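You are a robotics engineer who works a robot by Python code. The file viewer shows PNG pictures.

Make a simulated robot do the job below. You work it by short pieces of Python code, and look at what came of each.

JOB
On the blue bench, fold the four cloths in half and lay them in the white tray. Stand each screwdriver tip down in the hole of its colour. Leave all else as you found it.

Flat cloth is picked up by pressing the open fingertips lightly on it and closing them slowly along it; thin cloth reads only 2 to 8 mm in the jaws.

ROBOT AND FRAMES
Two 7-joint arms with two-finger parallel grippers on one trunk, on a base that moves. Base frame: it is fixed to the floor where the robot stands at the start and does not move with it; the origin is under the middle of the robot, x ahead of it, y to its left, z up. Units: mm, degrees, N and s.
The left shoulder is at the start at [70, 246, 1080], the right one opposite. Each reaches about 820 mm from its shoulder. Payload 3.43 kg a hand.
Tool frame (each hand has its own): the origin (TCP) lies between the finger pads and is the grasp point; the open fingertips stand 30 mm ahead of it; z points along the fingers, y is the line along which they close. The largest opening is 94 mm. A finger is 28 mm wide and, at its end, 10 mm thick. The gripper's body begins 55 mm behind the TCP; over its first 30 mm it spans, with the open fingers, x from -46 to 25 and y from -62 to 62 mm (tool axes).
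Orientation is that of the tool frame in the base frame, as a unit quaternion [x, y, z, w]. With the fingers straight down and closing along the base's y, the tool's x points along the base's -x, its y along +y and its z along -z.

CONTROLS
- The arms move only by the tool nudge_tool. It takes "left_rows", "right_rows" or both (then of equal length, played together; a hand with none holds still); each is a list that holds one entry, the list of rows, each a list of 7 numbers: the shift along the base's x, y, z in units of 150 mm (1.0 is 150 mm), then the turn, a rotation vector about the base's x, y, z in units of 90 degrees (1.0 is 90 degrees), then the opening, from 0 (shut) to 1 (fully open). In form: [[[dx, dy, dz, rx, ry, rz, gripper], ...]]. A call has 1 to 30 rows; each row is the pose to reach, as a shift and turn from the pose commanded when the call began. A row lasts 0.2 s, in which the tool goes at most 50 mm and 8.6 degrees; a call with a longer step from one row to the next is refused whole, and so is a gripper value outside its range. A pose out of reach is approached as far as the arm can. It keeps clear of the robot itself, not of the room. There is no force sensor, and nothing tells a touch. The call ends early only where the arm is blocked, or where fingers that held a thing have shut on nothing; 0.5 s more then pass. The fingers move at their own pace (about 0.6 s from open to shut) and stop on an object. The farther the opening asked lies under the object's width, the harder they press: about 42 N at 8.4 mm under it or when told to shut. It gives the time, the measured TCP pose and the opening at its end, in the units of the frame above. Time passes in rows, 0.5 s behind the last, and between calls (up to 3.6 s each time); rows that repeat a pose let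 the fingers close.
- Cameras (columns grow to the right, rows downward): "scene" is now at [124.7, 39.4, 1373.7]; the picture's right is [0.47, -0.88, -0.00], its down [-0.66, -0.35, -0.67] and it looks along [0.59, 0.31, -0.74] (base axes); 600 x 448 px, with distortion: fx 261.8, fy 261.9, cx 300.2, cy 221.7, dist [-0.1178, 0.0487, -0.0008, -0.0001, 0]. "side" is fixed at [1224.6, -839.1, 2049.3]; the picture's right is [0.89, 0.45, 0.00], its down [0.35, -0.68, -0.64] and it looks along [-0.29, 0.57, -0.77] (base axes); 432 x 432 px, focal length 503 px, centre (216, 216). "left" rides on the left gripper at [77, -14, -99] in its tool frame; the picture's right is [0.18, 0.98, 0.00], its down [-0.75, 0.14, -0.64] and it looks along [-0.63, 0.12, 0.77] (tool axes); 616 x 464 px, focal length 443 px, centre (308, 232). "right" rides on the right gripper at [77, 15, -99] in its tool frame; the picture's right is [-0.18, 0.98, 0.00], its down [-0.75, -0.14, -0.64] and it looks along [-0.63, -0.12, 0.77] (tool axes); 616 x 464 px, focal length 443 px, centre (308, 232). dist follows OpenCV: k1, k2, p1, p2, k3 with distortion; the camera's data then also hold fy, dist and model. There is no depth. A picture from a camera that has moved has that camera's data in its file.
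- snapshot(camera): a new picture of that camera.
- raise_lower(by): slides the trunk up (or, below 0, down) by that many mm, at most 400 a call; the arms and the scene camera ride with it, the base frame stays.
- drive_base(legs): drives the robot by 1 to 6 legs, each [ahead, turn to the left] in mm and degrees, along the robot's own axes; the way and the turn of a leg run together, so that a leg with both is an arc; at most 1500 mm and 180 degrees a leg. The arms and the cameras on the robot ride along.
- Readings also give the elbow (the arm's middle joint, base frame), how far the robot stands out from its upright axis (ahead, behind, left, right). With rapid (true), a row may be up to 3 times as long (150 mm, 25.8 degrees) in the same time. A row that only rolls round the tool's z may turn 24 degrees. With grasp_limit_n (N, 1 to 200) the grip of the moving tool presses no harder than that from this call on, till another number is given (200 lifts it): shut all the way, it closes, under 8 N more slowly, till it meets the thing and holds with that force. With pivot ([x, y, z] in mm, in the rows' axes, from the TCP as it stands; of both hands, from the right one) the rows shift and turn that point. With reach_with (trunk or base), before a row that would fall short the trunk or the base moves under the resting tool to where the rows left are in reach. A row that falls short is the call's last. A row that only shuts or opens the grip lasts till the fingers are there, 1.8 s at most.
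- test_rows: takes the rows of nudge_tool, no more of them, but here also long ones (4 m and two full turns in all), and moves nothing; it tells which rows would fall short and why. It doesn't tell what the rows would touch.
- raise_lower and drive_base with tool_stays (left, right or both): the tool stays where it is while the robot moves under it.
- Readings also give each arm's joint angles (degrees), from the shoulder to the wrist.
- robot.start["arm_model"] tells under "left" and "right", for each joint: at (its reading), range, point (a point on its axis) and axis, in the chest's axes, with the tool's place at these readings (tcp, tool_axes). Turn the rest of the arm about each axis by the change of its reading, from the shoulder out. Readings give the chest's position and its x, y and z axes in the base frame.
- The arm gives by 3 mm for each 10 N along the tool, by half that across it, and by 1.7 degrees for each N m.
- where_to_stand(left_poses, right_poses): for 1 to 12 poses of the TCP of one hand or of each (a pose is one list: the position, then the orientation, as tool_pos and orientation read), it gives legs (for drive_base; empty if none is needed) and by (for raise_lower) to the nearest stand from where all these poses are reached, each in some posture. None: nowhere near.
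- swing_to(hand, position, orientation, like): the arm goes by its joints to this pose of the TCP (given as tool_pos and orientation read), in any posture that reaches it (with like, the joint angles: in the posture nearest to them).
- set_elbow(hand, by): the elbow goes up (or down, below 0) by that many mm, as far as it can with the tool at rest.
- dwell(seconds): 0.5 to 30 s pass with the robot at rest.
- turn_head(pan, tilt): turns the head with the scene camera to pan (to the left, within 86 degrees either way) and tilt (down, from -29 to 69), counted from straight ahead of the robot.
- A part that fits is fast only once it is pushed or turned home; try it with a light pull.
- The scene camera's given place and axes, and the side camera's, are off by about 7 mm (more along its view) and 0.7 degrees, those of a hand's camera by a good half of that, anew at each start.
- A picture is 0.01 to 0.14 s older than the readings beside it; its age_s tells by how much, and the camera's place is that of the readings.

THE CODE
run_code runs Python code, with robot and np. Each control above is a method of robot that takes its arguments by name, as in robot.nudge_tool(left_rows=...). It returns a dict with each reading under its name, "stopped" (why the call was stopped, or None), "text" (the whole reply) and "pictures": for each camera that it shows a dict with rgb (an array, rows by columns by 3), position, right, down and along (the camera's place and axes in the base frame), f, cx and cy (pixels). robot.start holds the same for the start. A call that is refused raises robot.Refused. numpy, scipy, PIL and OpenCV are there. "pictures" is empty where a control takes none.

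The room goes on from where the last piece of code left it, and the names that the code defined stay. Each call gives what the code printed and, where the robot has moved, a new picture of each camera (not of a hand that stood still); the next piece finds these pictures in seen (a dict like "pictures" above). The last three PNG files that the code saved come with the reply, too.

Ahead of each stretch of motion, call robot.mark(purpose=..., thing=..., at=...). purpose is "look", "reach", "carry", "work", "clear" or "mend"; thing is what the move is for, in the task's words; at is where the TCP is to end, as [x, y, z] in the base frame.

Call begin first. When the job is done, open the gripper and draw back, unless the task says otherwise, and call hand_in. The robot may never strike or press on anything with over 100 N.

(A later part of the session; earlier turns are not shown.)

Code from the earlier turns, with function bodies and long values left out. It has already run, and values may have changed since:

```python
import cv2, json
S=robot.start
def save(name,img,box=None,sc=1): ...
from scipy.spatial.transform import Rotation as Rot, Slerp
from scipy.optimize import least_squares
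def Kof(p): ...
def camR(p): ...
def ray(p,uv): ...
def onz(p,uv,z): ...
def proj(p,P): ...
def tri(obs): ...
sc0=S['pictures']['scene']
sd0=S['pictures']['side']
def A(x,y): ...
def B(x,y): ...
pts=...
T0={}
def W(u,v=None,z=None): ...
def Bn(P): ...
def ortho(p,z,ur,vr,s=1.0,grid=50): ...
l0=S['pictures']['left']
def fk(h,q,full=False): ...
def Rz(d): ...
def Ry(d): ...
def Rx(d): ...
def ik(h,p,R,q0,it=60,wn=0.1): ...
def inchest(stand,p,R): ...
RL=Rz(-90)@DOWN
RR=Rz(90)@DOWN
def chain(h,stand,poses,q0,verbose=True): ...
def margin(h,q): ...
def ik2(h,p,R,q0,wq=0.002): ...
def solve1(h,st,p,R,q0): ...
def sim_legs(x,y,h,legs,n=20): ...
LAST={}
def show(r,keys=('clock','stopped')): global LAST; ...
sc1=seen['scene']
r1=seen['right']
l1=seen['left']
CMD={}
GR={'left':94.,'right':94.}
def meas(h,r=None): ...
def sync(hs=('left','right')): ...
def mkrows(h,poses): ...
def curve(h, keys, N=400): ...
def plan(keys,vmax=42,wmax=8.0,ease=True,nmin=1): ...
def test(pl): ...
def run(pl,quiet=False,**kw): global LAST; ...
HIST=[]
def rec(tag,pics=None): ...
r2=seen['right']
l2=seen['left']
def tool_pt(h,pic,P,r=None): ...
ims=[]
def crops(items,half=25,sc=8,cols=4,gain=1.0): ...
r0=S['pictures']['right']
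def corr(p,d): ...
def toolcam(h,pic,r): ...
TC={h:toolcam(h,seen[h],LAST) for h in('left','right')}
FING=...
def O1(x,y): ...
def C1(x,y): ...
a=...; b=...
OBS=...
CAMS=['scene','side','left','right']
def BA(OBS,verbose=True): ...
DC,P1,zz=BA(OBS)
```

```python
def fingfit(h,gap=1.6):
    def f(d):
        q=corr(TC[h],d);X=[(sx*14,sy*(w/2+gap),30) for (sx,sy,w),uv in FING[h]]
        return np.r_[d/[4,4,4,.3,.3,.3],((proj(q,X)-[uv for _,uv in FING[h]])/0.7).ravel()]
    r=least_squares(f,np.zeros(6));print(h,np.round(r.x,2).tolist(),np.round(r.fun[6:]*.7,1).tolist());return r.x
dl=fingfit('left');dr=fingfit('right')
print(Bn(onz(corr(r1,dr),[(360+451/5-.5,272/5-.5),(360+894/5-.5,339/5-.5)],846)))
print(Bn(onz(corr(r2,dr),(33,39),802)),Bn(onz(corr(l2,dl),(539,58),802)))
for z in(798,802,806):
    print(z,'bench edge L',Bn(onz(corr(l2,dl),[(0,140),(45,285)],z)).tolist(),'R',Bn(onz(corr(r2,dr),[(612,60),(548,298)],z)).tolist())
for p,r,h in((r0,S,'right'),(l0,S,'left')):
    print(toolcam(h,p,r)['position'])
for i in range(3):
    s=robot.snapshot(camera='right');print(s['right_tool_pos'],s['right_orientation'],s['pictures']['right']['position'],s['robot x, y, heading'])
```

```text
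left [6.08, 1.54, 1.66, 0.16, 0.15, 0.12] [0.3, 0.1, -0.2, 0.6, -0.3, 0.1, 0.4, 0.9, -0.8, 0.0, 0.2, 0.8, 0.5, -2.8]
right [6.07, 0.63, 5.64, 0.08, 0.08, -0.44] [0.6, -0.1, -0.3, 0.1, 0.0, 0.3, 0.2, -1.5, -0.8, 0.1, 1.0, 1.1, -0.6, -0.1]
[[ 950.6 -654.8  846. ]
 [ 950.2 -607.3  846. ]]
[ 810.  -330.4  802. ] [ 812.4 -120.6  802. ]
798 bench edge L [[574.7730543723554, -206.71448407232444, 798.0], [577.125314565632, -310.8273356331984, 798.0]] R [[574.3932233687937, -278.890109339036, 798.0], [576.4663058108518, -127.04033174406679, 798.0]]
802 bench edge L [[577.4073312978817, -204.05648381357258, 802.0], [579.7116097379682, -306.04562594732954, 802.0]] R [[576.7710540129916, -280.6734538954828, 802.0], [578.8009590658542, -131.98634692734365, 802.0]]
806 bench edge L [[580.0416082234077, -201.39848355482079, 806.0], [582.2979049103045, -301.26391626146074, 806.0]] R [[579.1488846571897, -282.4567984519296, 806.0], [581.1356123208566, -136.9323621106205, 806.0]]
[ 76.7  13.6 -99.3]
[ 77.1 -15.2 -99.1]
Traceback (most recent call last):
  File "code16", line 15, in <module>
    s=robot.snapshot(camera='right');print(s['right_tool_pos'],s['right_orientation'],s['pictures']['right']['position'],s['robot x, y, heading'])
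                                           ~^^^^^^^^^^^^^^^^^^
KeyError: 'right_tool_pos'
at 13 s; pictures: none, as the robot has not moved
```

```python
DC['left']=dl;DC['right']=dr
pl=plan({'left':[((710,-152,842),RL,44)],'right':[((707.5,-294,842),RR,44)]},vmax=25)
for z in (837,834,832):
    pl['left'].append((np.array([710,-152,z]),RL,44));pl['right'].append((np.array([707.5,-294,z]),RR,44))
r=run(pl)
```

```text
t 14.5 stopped None | base [587.5, -165.2, 58.9] chest [589.4, -162.5, 1079.8]
   left uvz [ 710.2 -152.   831.6] zax [-0.003, 0.003, -1.0] xax [-0.0, 1.0, 0.003] w 43.0 q [143.8, -11.1, -1.1, 113.1, 27.6, -36.9, -109.1]
   right uvz [ 707.7 -293.4  832.4] zax [0.003, -0.003, -1.0] xax [-0.002, -1.0, 0.003] w 43.0 q [128.1, -15.0, 45.4, 91.5, -23.4, -55.0, 11.9]
   dev left [ 0.2 -0.  -0.4] [0.2 0.2 0. ]
   dev right [0.2 0.6 0.4] [-0.2 -0.2 -0.1]
at 15 s; pictures: scene, right, left, side
```

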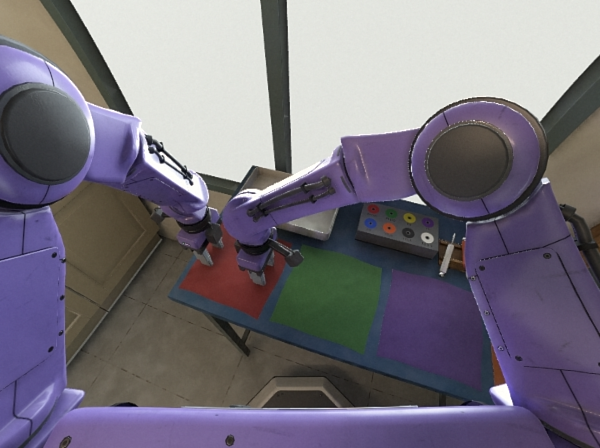

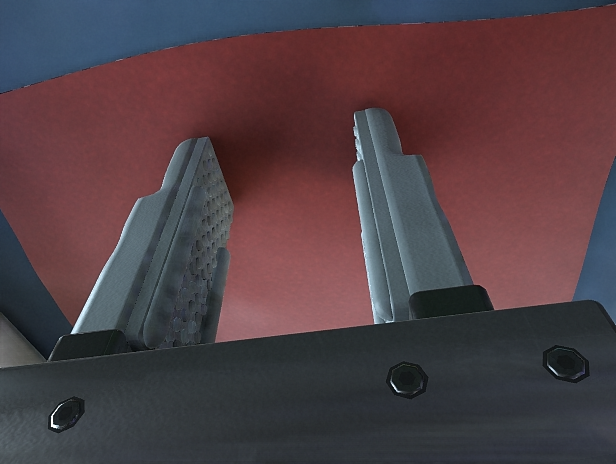

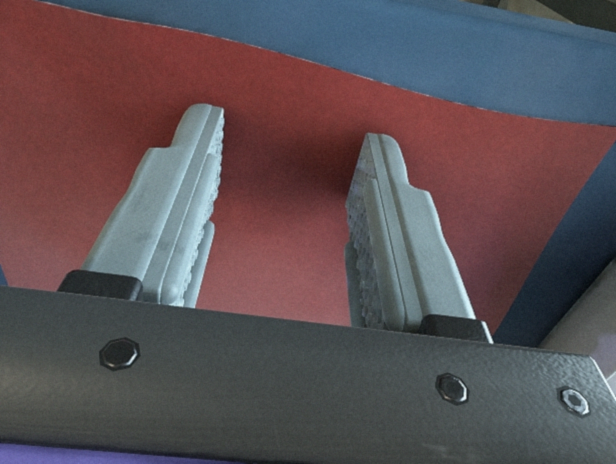

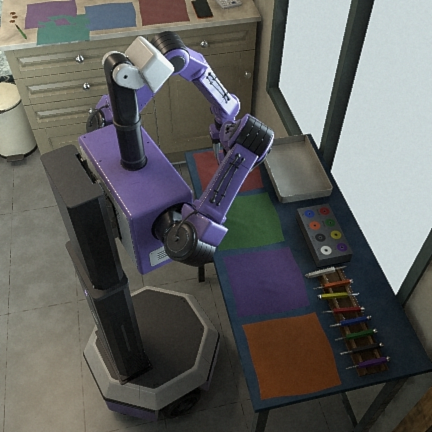

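```python
rec('low red')
from scipy.spatial import cKDTree
def redblue_edge(pic):
    im=cv2.GaussianBlur(pic['rgb'].astype(np.float32),(0,0),1.0)
    s=(im[...,0]-im[...,2])/(im.sum(2)+1)
    m=(s>0.0).astype(np.uint8)
    blue=(s<-0.15).astype(np.uint8);red=(s>0.15).astype(np.uint8)
    near=cv2.dilate(blue,np.ones((9,9)))&cv2.dilate(red,np.ones((9,9)))
    big=cv2.resize(s,None,fx=4,fy=4,interpolation=cv2.INTER_LINEAR)
    cs,_=cv2.findContours((big>0.02).astype(np.uint8),cv2.RETR_LIST,cv2.CHAIN_APPROX_NONE)
    c=np.vstack([x.reshape(-1,2) for x in cs]).astype(float);c=(c+.5)/4-.5
    i=np.clip(np.round(c).astype(int),0,[615,463])
    return c[near[i[:,1],i[:,0]]>0]
for h,hi in(('left',l2),('right',r2)):
    lo=seen[h];a=redblue_edge(hi);b=redblue_edge(lo)
    for z in range(794,808,2):
        A_=Bn(onz(corr(hi,DC[h]),a,z))[:,:2];B_=Bn(onz(corr(lo,DC[h]),b,z))[:,:2]
        far=lambda X:X[X[:,0]>790];nr=lambda X:X[X[:,0]<620]
        out=[]
        for fn,sel in((far,1),(nr,0)):
            Aa,Bb=fn(A_),fn(B_)
            vr=(-190,-140) if h=='left' else (-300,-250)
            out.append(np.median(Aa[(Aa[:,1]>vr[0])&(Aa[:,1]<vr[1]),0]));out.append(np.median(Bb[(Bb[:,1]>vr[0])&(Bb[:,1]<vr[1]),0]))
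        print(h,z,np.array(out),'width hi %.1f lo %.1f'%(out[0]-out[2],out[1]-out[3]))
    print(Bn(hi['position']),Bn(lo['position']))
save('a.png',np.hstack([ortho(corr(seen[h],DC[h]),801,(560,880),(-380,-60),2.5) for h in('left','right')]))
```

```text
numpy/_core/fromnumeric.py:3860: RuntimeWarning: Mean of empty slice.
  return _methods._mean(a, axis=axis, dtype=dtype,
numpy/_core/_methods.py:144: RuntimeWarning: invalid value encountered in scalar divide
  ret = ret.dtype.type(ret / rcount)
left 794 [817.4 819.4 601.6   nan] width hi 215.8 lo nan
left 796 [816.3 817.7 602.6   nan] width hi 213.7 lo nan
left 798 [815.2 816.1 603.7   nan] width hi 211.6 lo nan
left 800 [814.2 814.4 604.7   nan] width hi 209.5 lo nan
left 802 [813.  812.8 605.7   nan] width hi 207.3 lo nan
left 804 [812.  811.2 606.7   nan] width hi 205.2 lo nan
left 806 [810.9 809.6 607.7   nan] width hi 203.2 lo nan
[697.5 -75.3 994.4] [695.8 -75.5 930.9]
right 794 [819.7 823.4 601.1 599.4] width hi 218.6 lo 224.1
right 796 [818.4 821.4 602.1 600.7] width hi 216.3 lo 220.7
right 798 [817.1 819.4 603.  602. ] width hi 214.1 lo 217.3
right 800 [815.8 817.3 603.9 603.4] width hi 211.9 lo 214.0
right 802 [814.5 815.3 604.9 604.7] width hi 209.7 lo 210.6
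right 804 [813.2 813.3 605.8 606. ] width hi 207.4 lo 207.3
right 806 [811.9 811.2 606.7 607.3] width hi 205.2 lo 203.9
[ 693.8 -369.7  994. ] [ 692.6 -371.4  931.7]
at 15 s; pictures: a.png
```

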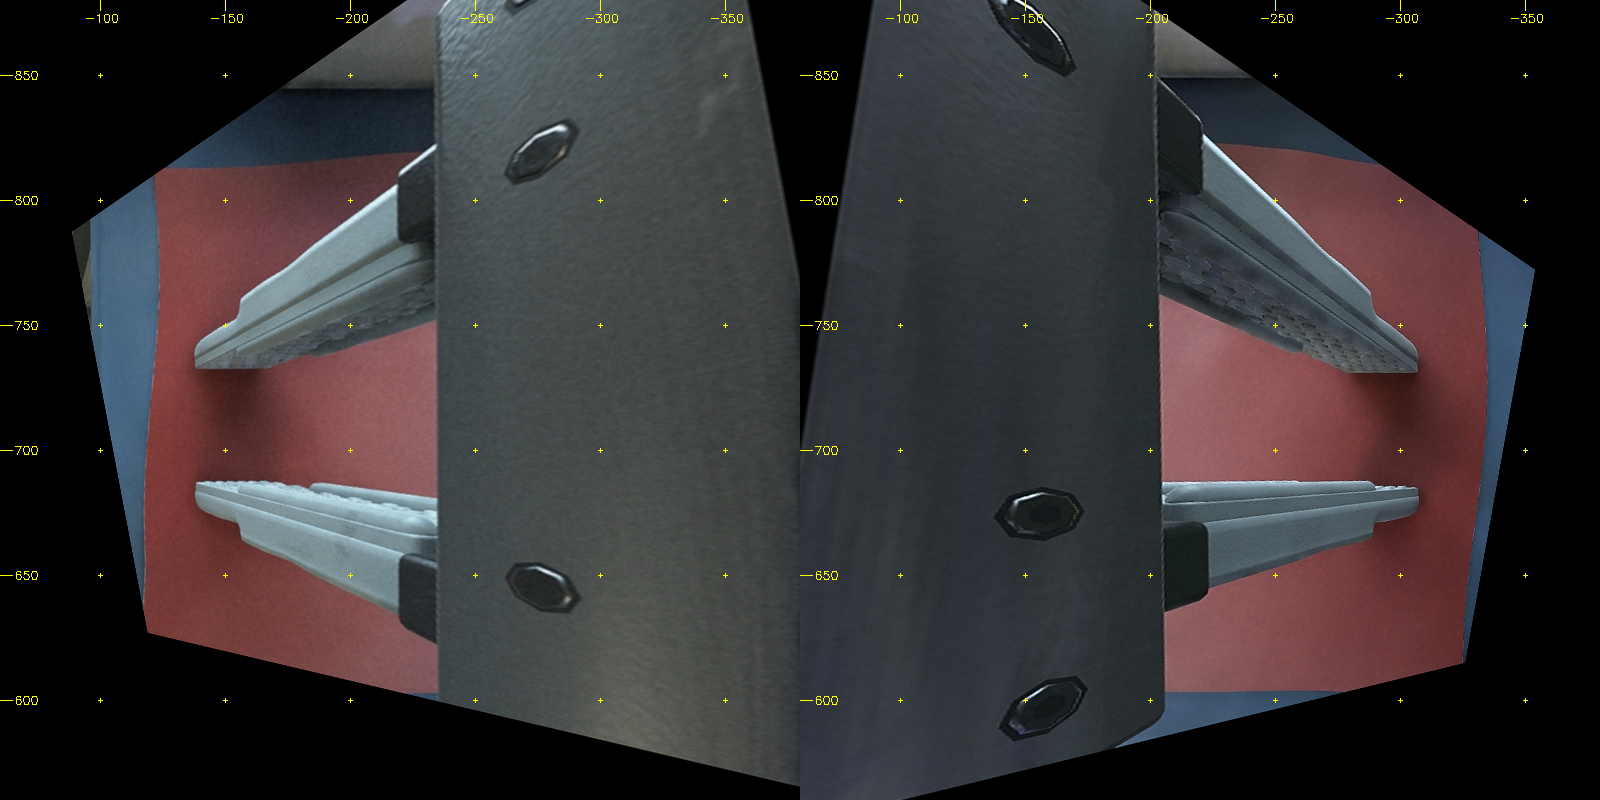

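```python
robot.mark(purpose='work',thing='red cloth: pinch its middle line to fold it in half',at=W(709,-223,830).tolist())
pl={'left':[(np.array([710,-152,829.5]),RL,44)],'right':[(np.array([707.5,-294,829.5]),RR,44)]}
r=run(pl)
```

```text
t 15.2 stopped None | base [587.5, -165.2, 58.9] chest [589.2, -163.2, 1080.0]
   left uvz [ 709.2 -152.3  830.6] zax [-0.001, 0.002, -1.0] xax [-0.0, 1.0, 0.002] w 43.0 q [143.6, -11.0, -1.1, 113.2, 27.5, -36.4, -109.3]
   right uvz [ 707.7 -293.4  832.2] zax [0.004, -0.0, -1.0] xax [-0.002, -1.0, 0.0] w 43.0 q [128.0, -15.0, 45.3, 91.3, -23.4, -55.0, 11.8]
   dev left [-0.8 -0.3  1.1] [0.1 0.  0. ]
   dev right [0.2 0.6 2.7] [-0.  -0.3 -0.1]
at 15 s; pictures: scene, side
```

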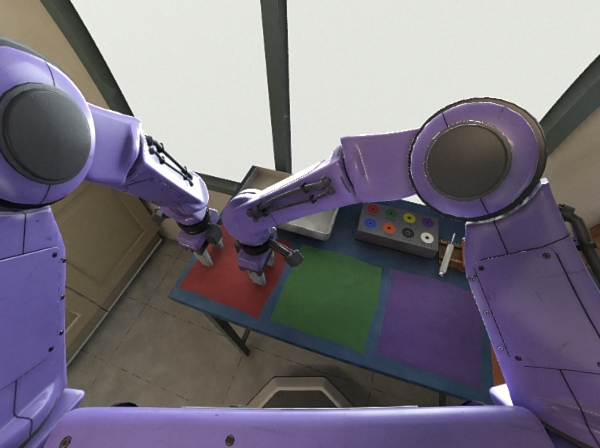

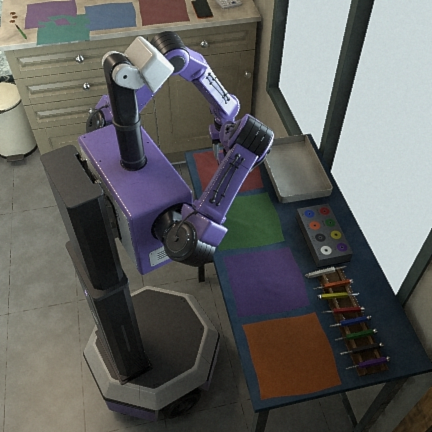

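```python
def hold(h,gs,p=None,R=None):
    return [(CMD[h][0] if p is None else np.array(p,float),CMD[h][1] if R is None else R,g) for g in gs]
gs=[39,34,29,24,19,14,7,0,0]
r=run({'left':hold('left',gs,(710,-152,829)),'right':hold('right',gs,(707.5,-294,830.3))})
```

```text
t 18.9 stopped None | base [587.5, -165.2, 58.9] chest [589.2, -163.2, 1079.8]
   left uvz [ 709.3 -152.3  830.6] zax [0.001, -0.002, -1.0] xax [0.002, 1.0, -0.002] w 1.8 q [143.6, -10.6, -1.0, 113.3, 27.4, -36.3, -109.5]
   right uvz [ 707.2 -293.6  832.3] zax [0.0, 0.0, -1.0] xax [0.0, -1.0, 0.0] w 1.9 q [128.0, -14.9, 45.4, 91.4, -23.2, -55.0, 11.6]
   dev left [-0.7 -0.3  1.6] [-0.1 -0.  -0.1]
   dev right [-0.3  0.4  2. ] [0. 0. 0.]
at 19 s; pictures: scene, right, left, side
```

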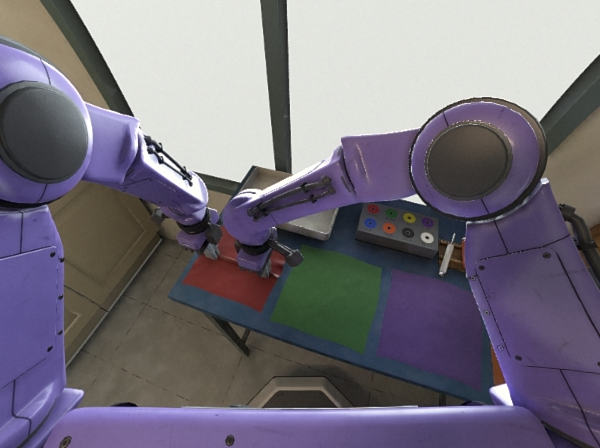

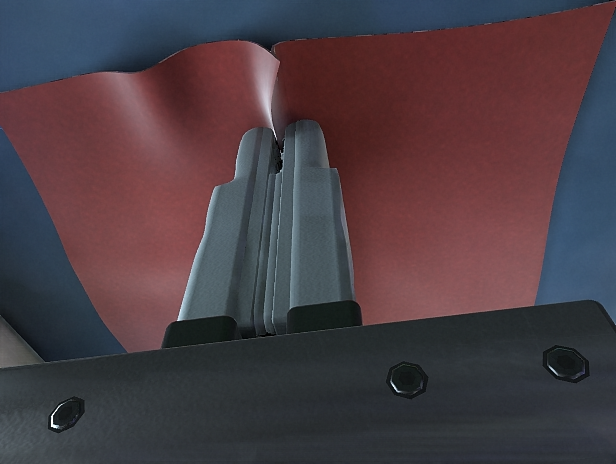

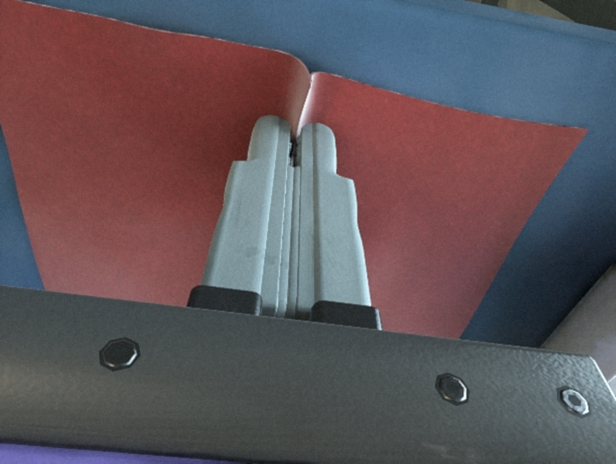

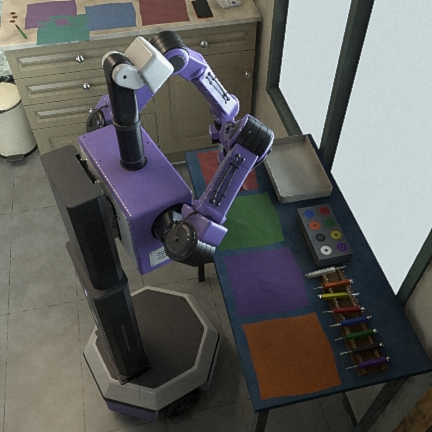

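```python
rec('pinch red')
save('a.png',np.hstack([ortho(corr(seen[h],DC[h]),802,(560,880),(-380,-60),2.5) for h in('left','right')]))
save('b.png',seen['scene']['rgb'],(150,190,330,330),7)
```

```text
at 19 s; pictures: a.png, b.png
```

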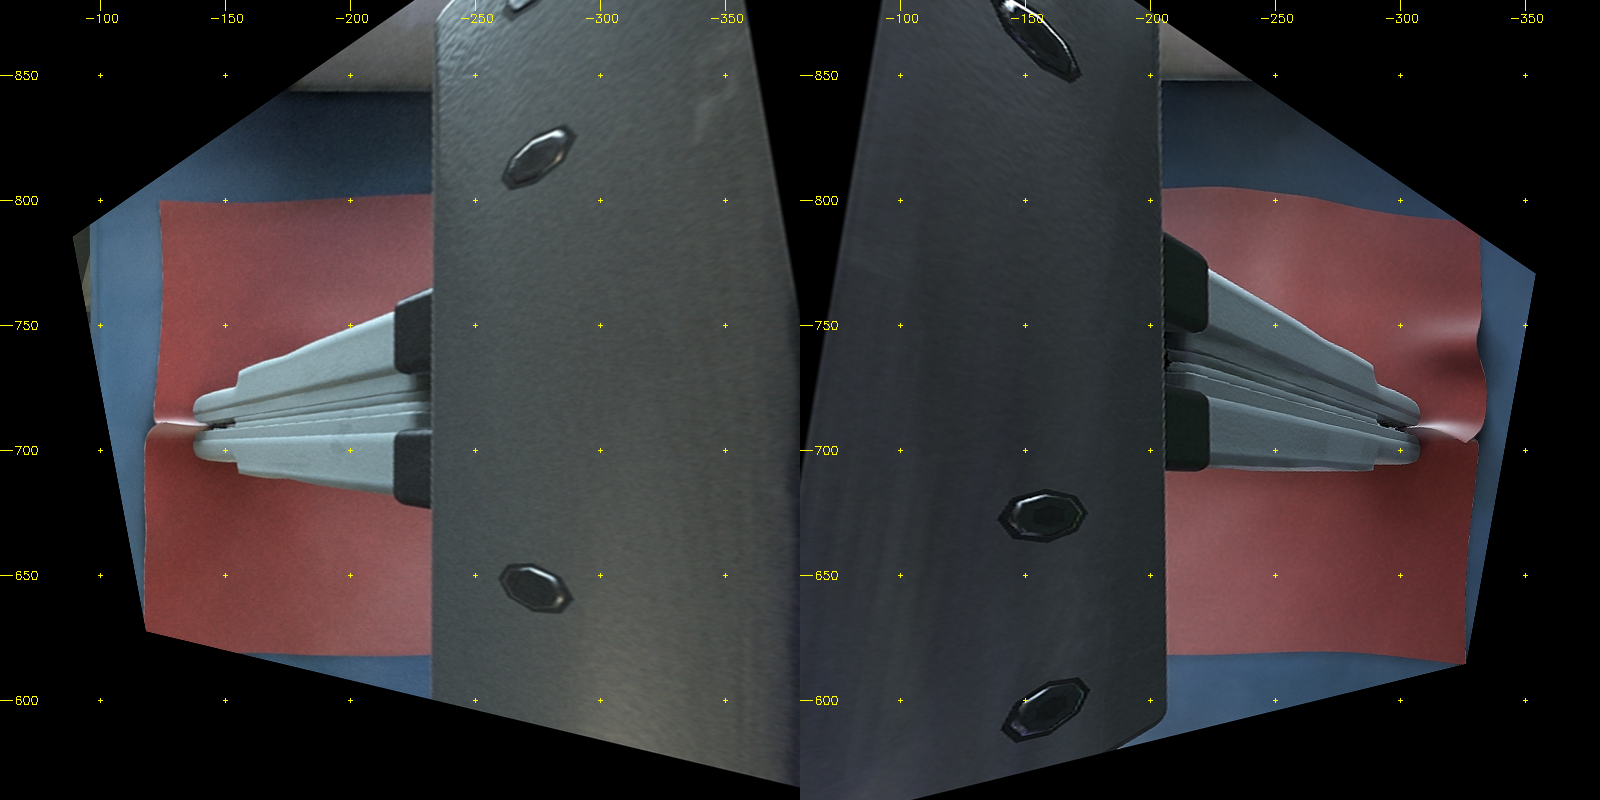

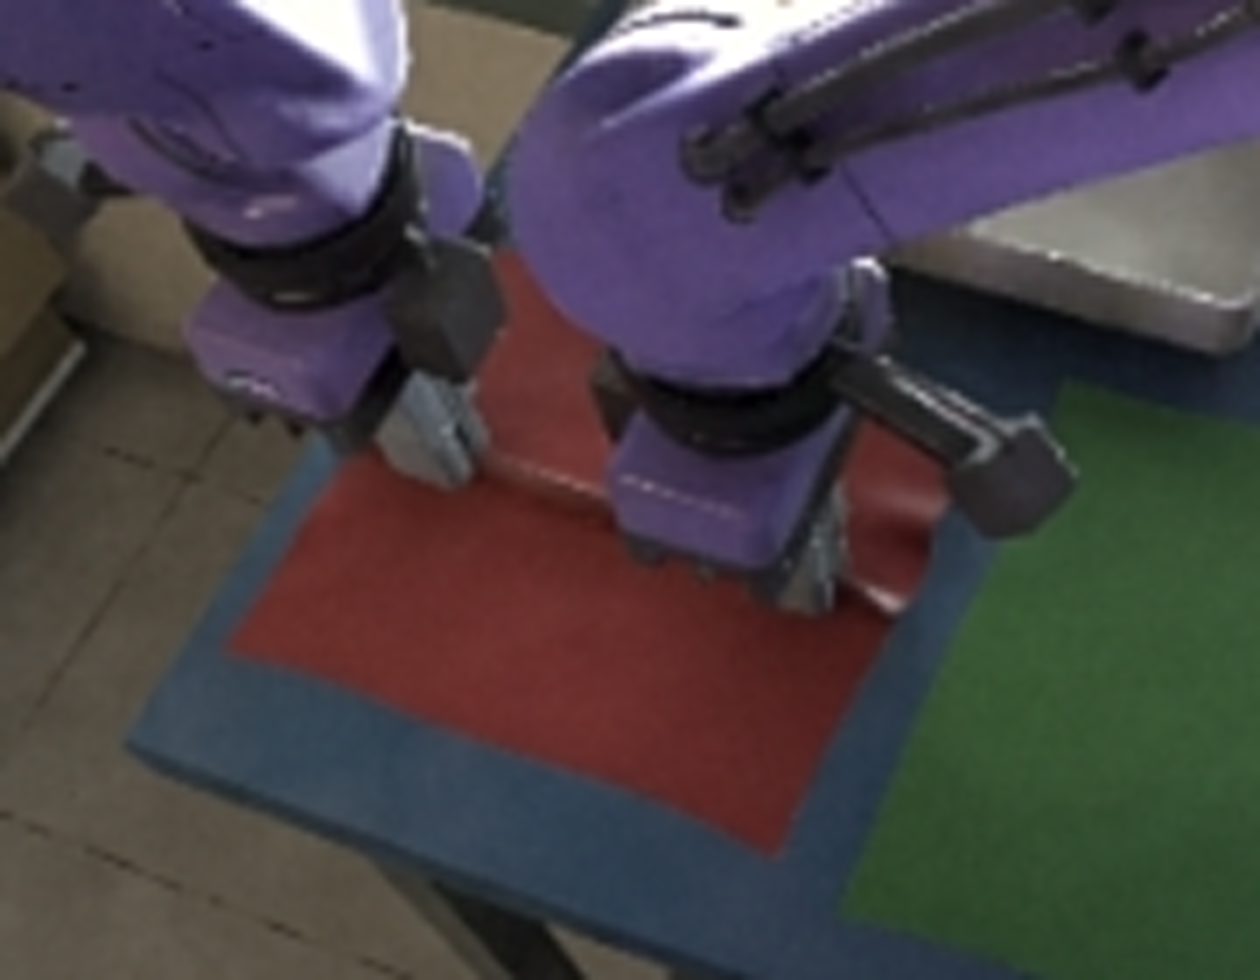

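```python
robot.mark(purpose='work',thing='red cloth: lift it by its middle line so that it folds in half',at=W(735,-226,972).tolist())
pl=plan({'left':[((710,-152,915),RL,0),((735,-155,972),RL,0)],'right':[((707.5,-294,916.5),RR,0),((733,-297,973.5),RR,0)]},vmax=22)
r=run(pl)
```

```text
t 21.3 stopped None | base [587.5, -165.2, 58.9] chest [589.4, -162.5, 1080.2]
   left uvz [ 734.8 -155.2  972.4] zax [0.002, -0.004, -1.0] xax [0.002, 1.0, -0.004] w 1.8 q [160.0, -9.3, 0.5, 106.8, 27.8, -62.4, -94.8]
   right uvz [ 733.  -296.7  973.4] zax [-0.002, -0.001, -1.0] xax [0.003, -1.0, 0.001] w 1.9 q [139.2, -6.0, 52.2, 87.6, -9.7, -76.2, 10.9]
   dev left [-0.2 -0.2  0.4] [-0.2 -0.1 -0.1]
   dev right [ 0.   0.3 -0.1] [-0.   0.1  0.2]
at 21 s; pictures: scene, right, left, side
```

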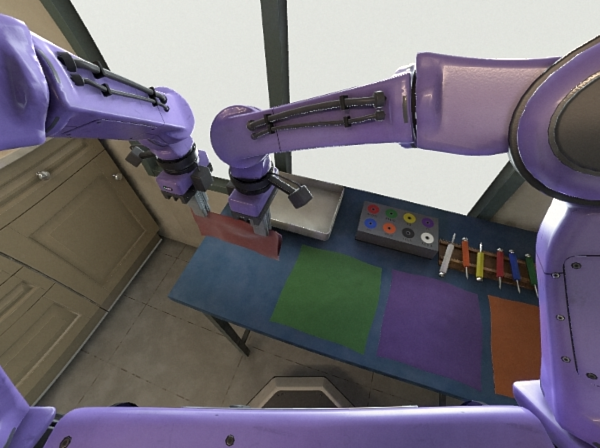

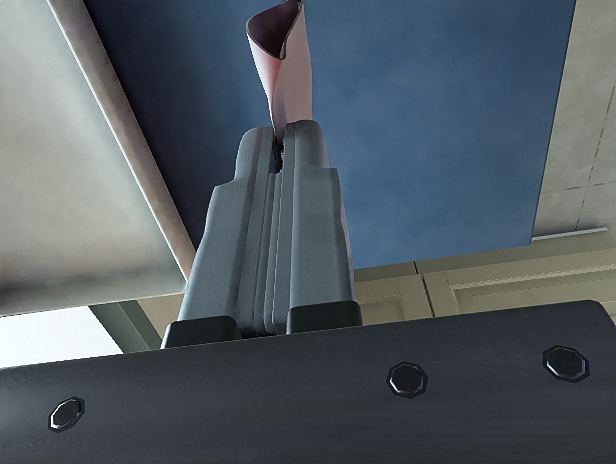

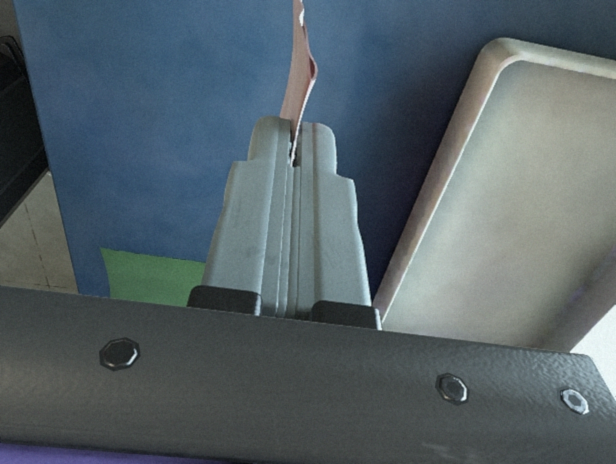

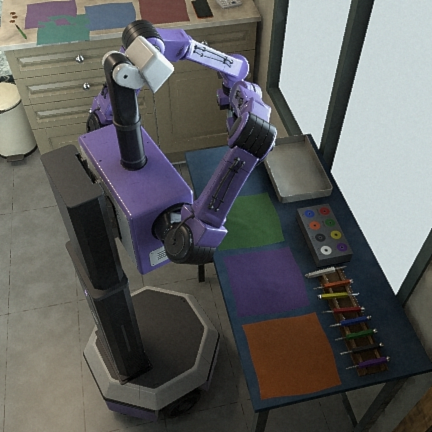

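```python
rec('lift red')
save('a.png',seen['scene']['rgb'],(150,160,350,290),7)
save('b.png',np.hstack([ortho(corr(seen[h],DC[h]),804,(760,1080),(-450,-90),2.1) for h in('left','right')]))
save('c.png',np.hstack([ortho(corr(sc1,DC['scene']),z,(760,1080),(-450,-90),2.1) for z in(804,832)]))
for k,(a,b) in pts.items():
    if k.startswith('tray'): print(k,Bn(tri([(corr(sc0,DC['scene']),a),(corr(sd0,DC['side']),b)])[0]))
```

```text
tray NL [ 848.6 -134.9  833.3]
tray NR [ 840.3 -412.4  835.7]
tray FL [1026.5 -135.8  833.9]
tray FR [1020.6 -413.6  836.4]
at 21 s; pictures: a.png, b.png, c.png
```

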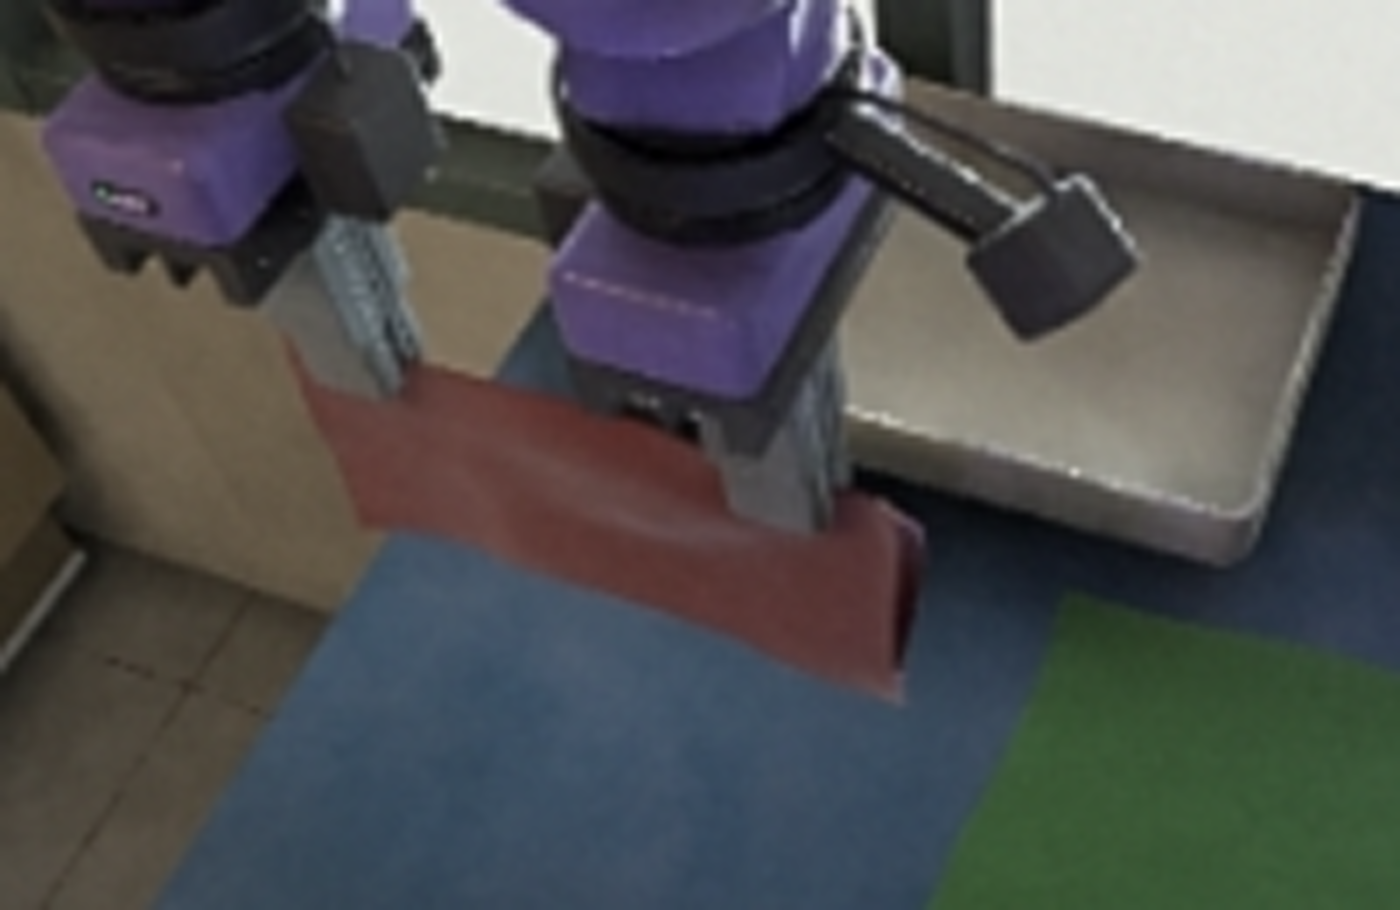

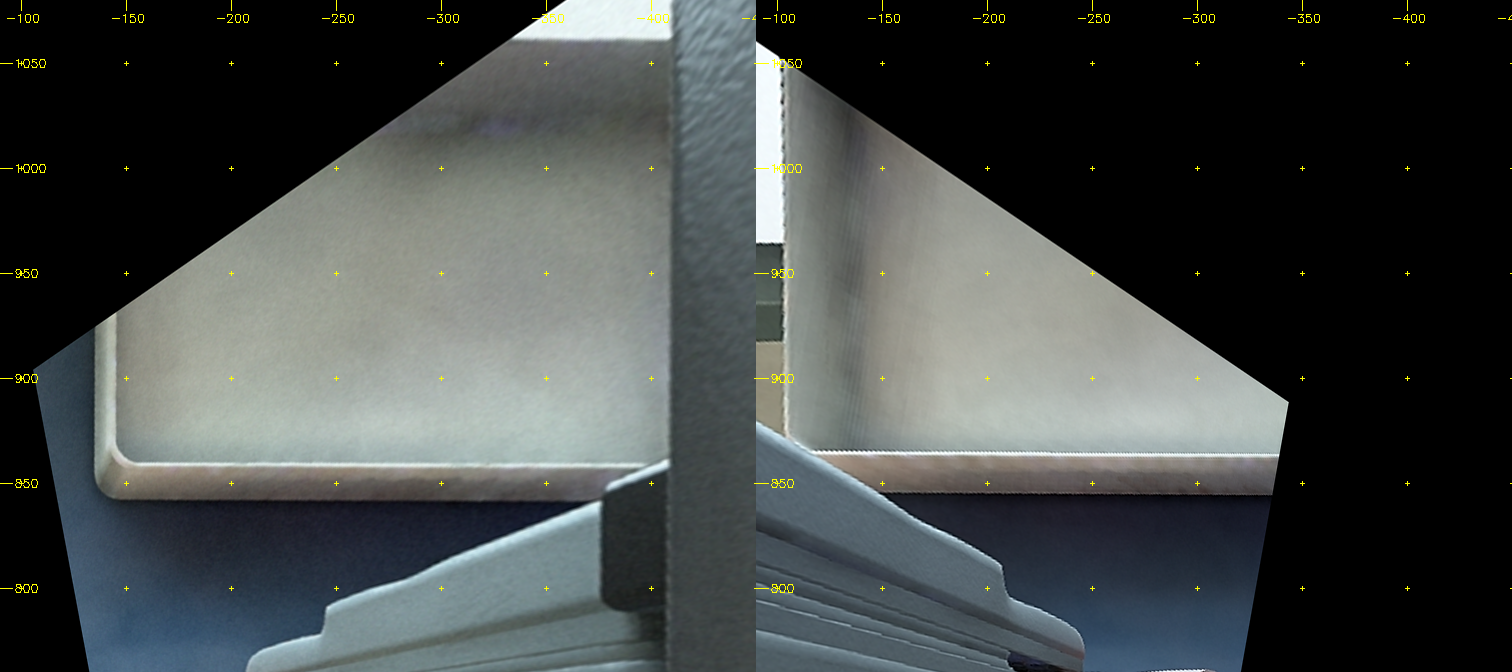

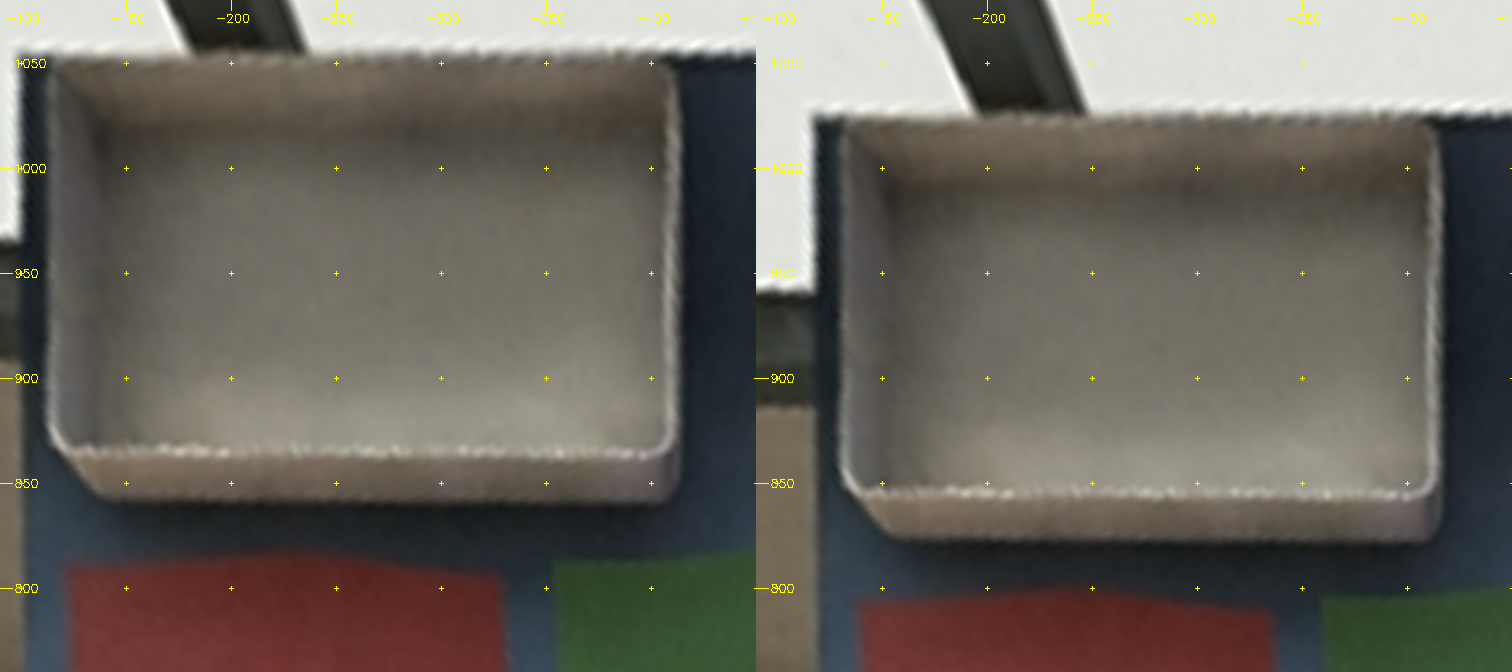

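```python
def tipkey(h,u,v,z,tilt,g,yaw=0):
    R=Rz(yaw)@Ry(-tilt)@(RL if h=='left' else RR)
    return (np.array([u,v,z],float)-30*R[:,2]+(np.array([0,0,1.5]) if h=='right' else 0),R,g)
def both(keys,vc,half=71,du=1.0):
    # keys: (u,z,tilt,grip[,vc]) of the fingertips
    return {h:[tipkey(h,k[0]+s*du,(k[4] if len(k)>4 else vc)+s*half,k[1],k[2],k[3]) for k in keys] for h,s in(('left',1),('right',-1))}
plA=plan(both([(860,950,12,0,-255),(960,938,24,0),(1003,903,28,0)],-272),vmax=30)
plB_keys=both([(985,886,29,0),(960,866,31,0),(930,840,33,0),(897,815,35,0)],-272)
test(plA)
sv=dict(CMD)
for h in plA: CMD[h]=plA[h][-1][:2]
plB=plan(plB_keys,vmax=14)
CMD.update(sv)
pl={h:plA[h]+plB[h] for h in plA}
test(pl)
```

```text
11 rows: every row is in reach
23 rows: every row is in reach
at 22 s; pictures: scene, side
```

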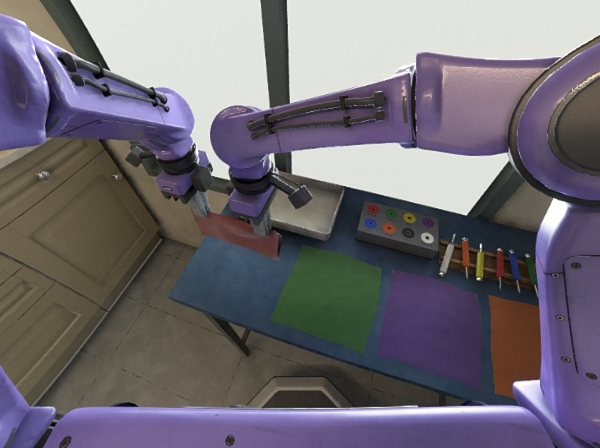

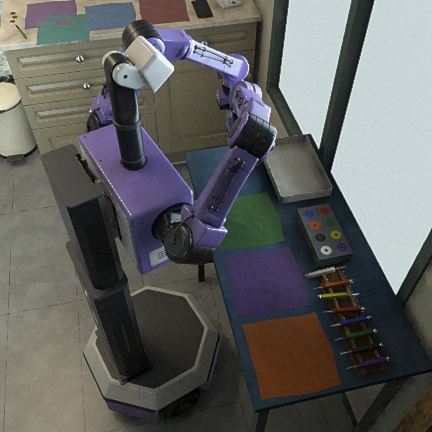

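```python
robot.mark(purpose='carry',thing='folded red cloth into the white tray',at=W(880,-272,840).tolist())
r=run({h:pl[h][:17] for h in pl})
rec('midlay red')
save('a.png',seen['side']['rgb'],(220,90,350,220),8)
```

```text
t 26.9 stopped None | base [587.5, -165.2, 58.9] chest [589.4, -162.4, 1080.4]
   left uvz [ 935.6 -201.3  882.9] zax [0.523, 0.002, -0.852] xax [0.001, 1.0, 0.003] w 1.8 q [131.7, -11.0, 7.8, 82.9, 18.5, -19.6, -101.9]
   right uvz [ 933.2 -342.1  884.3] zax [0.524, -0.001, -0.852] xax [-0.002, -1.0, 0.001] w 1.9 q [130.3, -12.6, 28.3, 82.3, -49.3, -47.3, 12.4]
   dev left [ 0.2 -0.3 -0.1] [ 0.2  0.1 -0. ]
   dev right [-0.1  0.9 -0.2] [-0.   0.  -0.1]
at 27 s; pictures: scene, right, left, side, a.png
```

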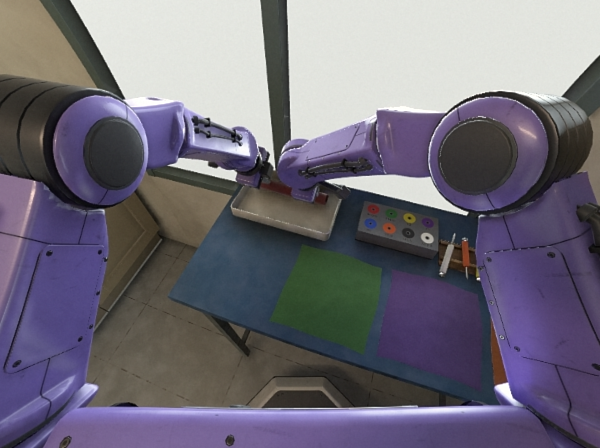

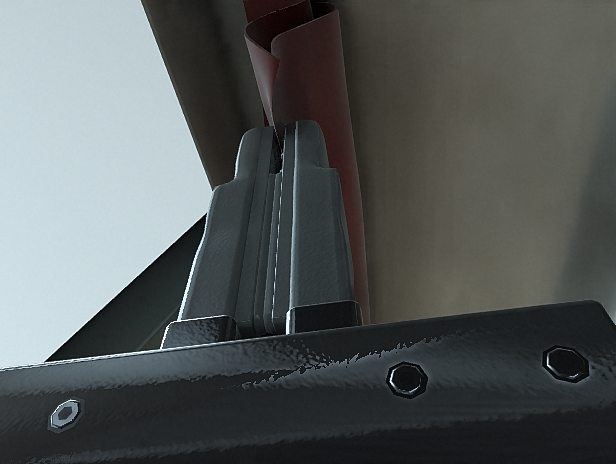

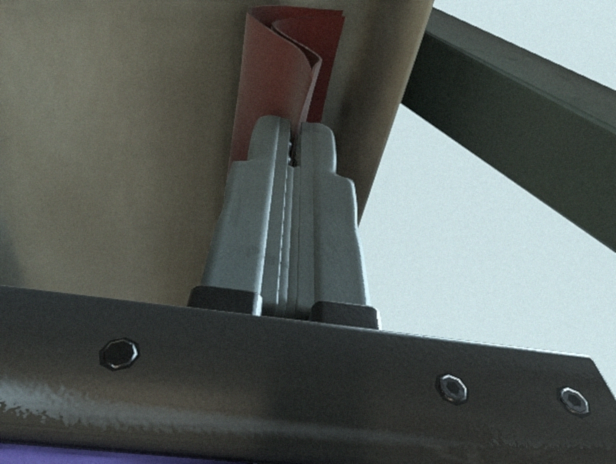

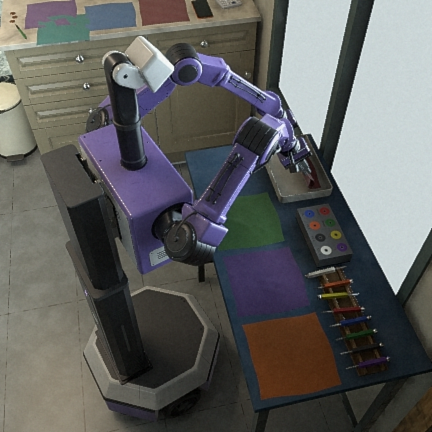

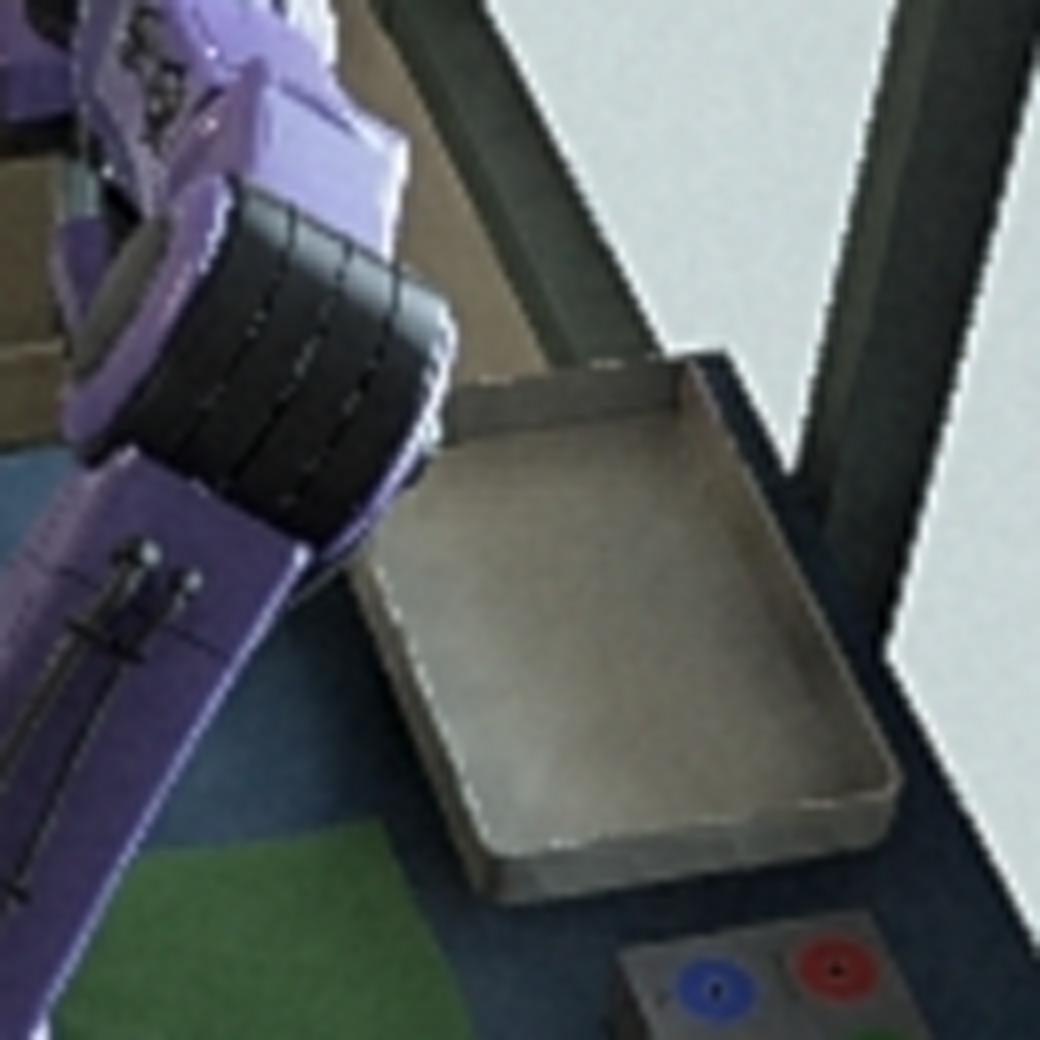

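```python
HIST.pop();rec('midlay red')
print(Bn(onz(corr(seen['left'],DC['left']),[(343,11),(246,12)],804)))
r=run({h:pl[h][17:] for h in pl})
print(r['pictures'].keys())
```

```text
[[1001.8 -169.2  804. ]
 [ 957.3 -171.2  804. ]]
t 28.8 stopped None | base [587.5, -165.2, 58.9] chest [589.4, -162.4, 1080.0]
   left uvz [ 880.6 -201.6  839.4] zax [0.57, 0.001, -0.822] xax [-0.0, 1.0, 0.001] w 1.8 q [133.2, -5.1, 11.5, 99.2, 12.5, 0.5, -111.4]
   right uvz [ 878.8 -342.9  841.1] zax [0.57, 0.0, -0.822] xax [-0.001, -1.0, -0.001] w 1.9 q [128.1, -12.2, 34.0, 92.8, -69.7, -50.4, 36.9]
   dev left [-0.2 -0.6 -0.2] [0.  0.3 0. ]
   dev right [0.  0.1 0. ] [ 0.1  0.3 -0.1]
dict_keys([])
at 29 s; pictures: scene, right, left, side
```

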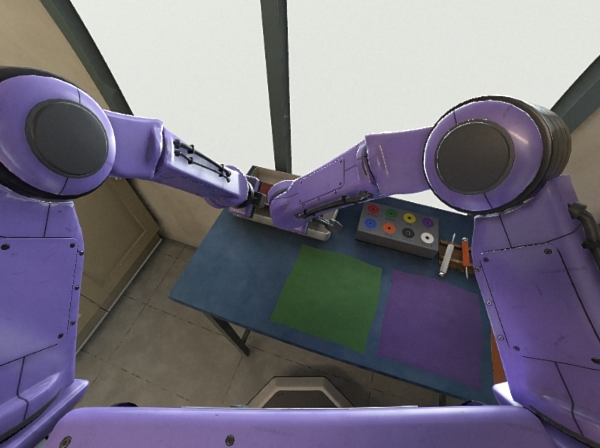

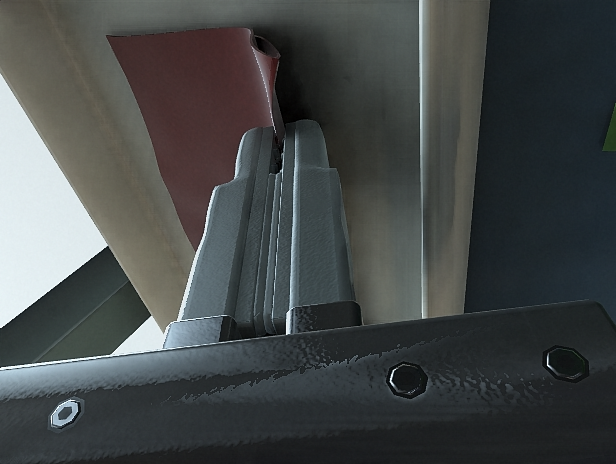

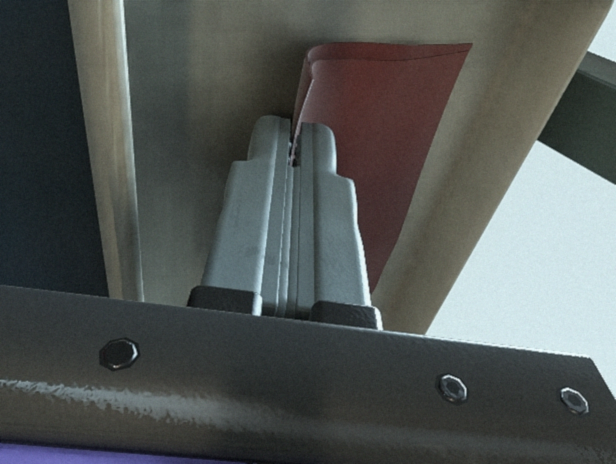

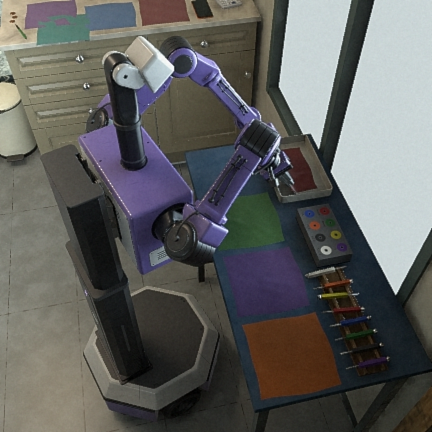

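```python
rec('laid red')
robot.mark(purpose='clear',thing='red cloth',at=W(830,-290,915).tolist())
k=both([(894,815.5,35,0),(893,816,35,14)],-272)
pl={h:list(k[h]) for h in k}
sv=dict(CMD)
for h in pl: CMD[h]=pl[h][-1][:2]
GR.update(left=14,right=14)
p2=plan(both([(877,832,35,16),(845,885,24,30,-285)],-272),vmax=22)
CMD.update(sv)
r=run({h:pl[h]+p2[h] for h in pl})
```

```text
t 31.2 stopped None | base [587.5, -165.2, 59.0] chest [589.5, -162.5, 1080.4]
   left uvz [ 832.9 -214.   912.3] zax [0.408, -0.001, -0.913] xax [0.001, 1.0, -0.001] w 28.5 q [149.9, -10.3, 10.0, 105.9, 22.3, -22.2, -103.0]
   right uvz [ 831.6 -354.8  914.3] zax [0.411, -0.004, -0.912] xax [-0.001, -1.0, 0.003] w 28.9 q [135.3, 0.3, 45.5, 99.9, -53.0, -62.0, 26.1]
   dev left [-0.9 -0.  -0.1] [-0.  -0.1 -0. ]
   dev right [-0.2  1.2  0.4] [-0.2 -0.3 -0.1]
at 31 s; pictures: scene, right, left, side
```

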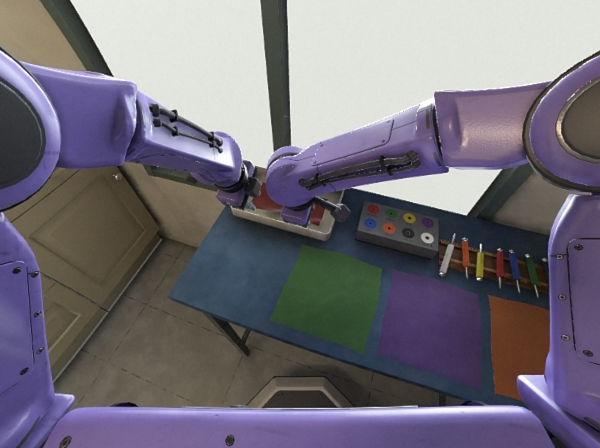

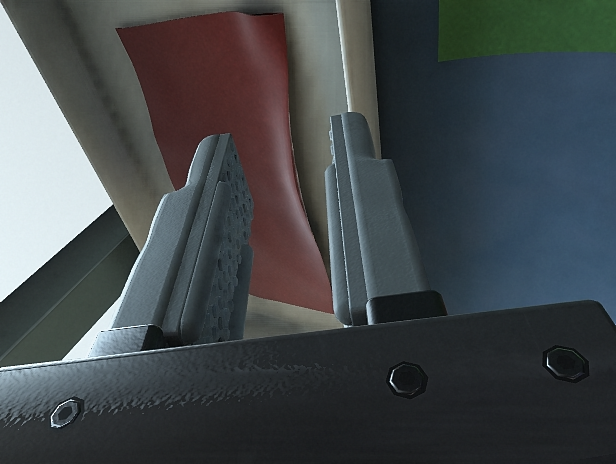

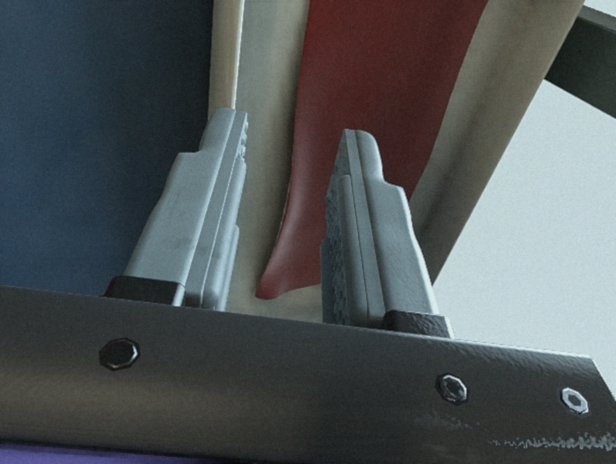

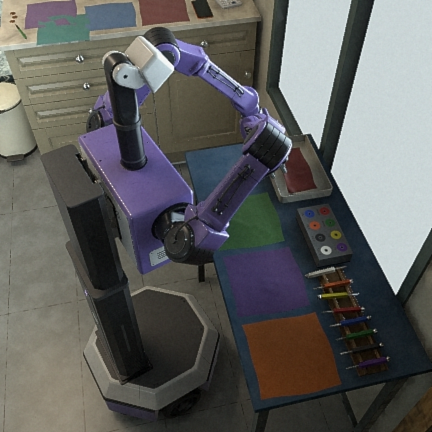

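```python
rec('released red')
def trayview(name,z=806):
    save(name,np.hstack([np.clip(ortho(corr(seen[h],DC[h]),z,(820,1050),(-430,-120),2.5)*1.3,0,255).astype(np.uint8) for h in('left','right')]))
trayview('a.png')
pl=plan({'left':[((760,-310,915),Ry(-10)@RL,40),((711.4,-384.5,875),RL,44)],'right':[((758,-452,916),Ry(-10)@RR,40),((709,-526.5,876.5),RR,44)]})
test(pl)
```

```text
7 rows: every row is in reach
at 31 s; pictures: scene, side, a.png
```

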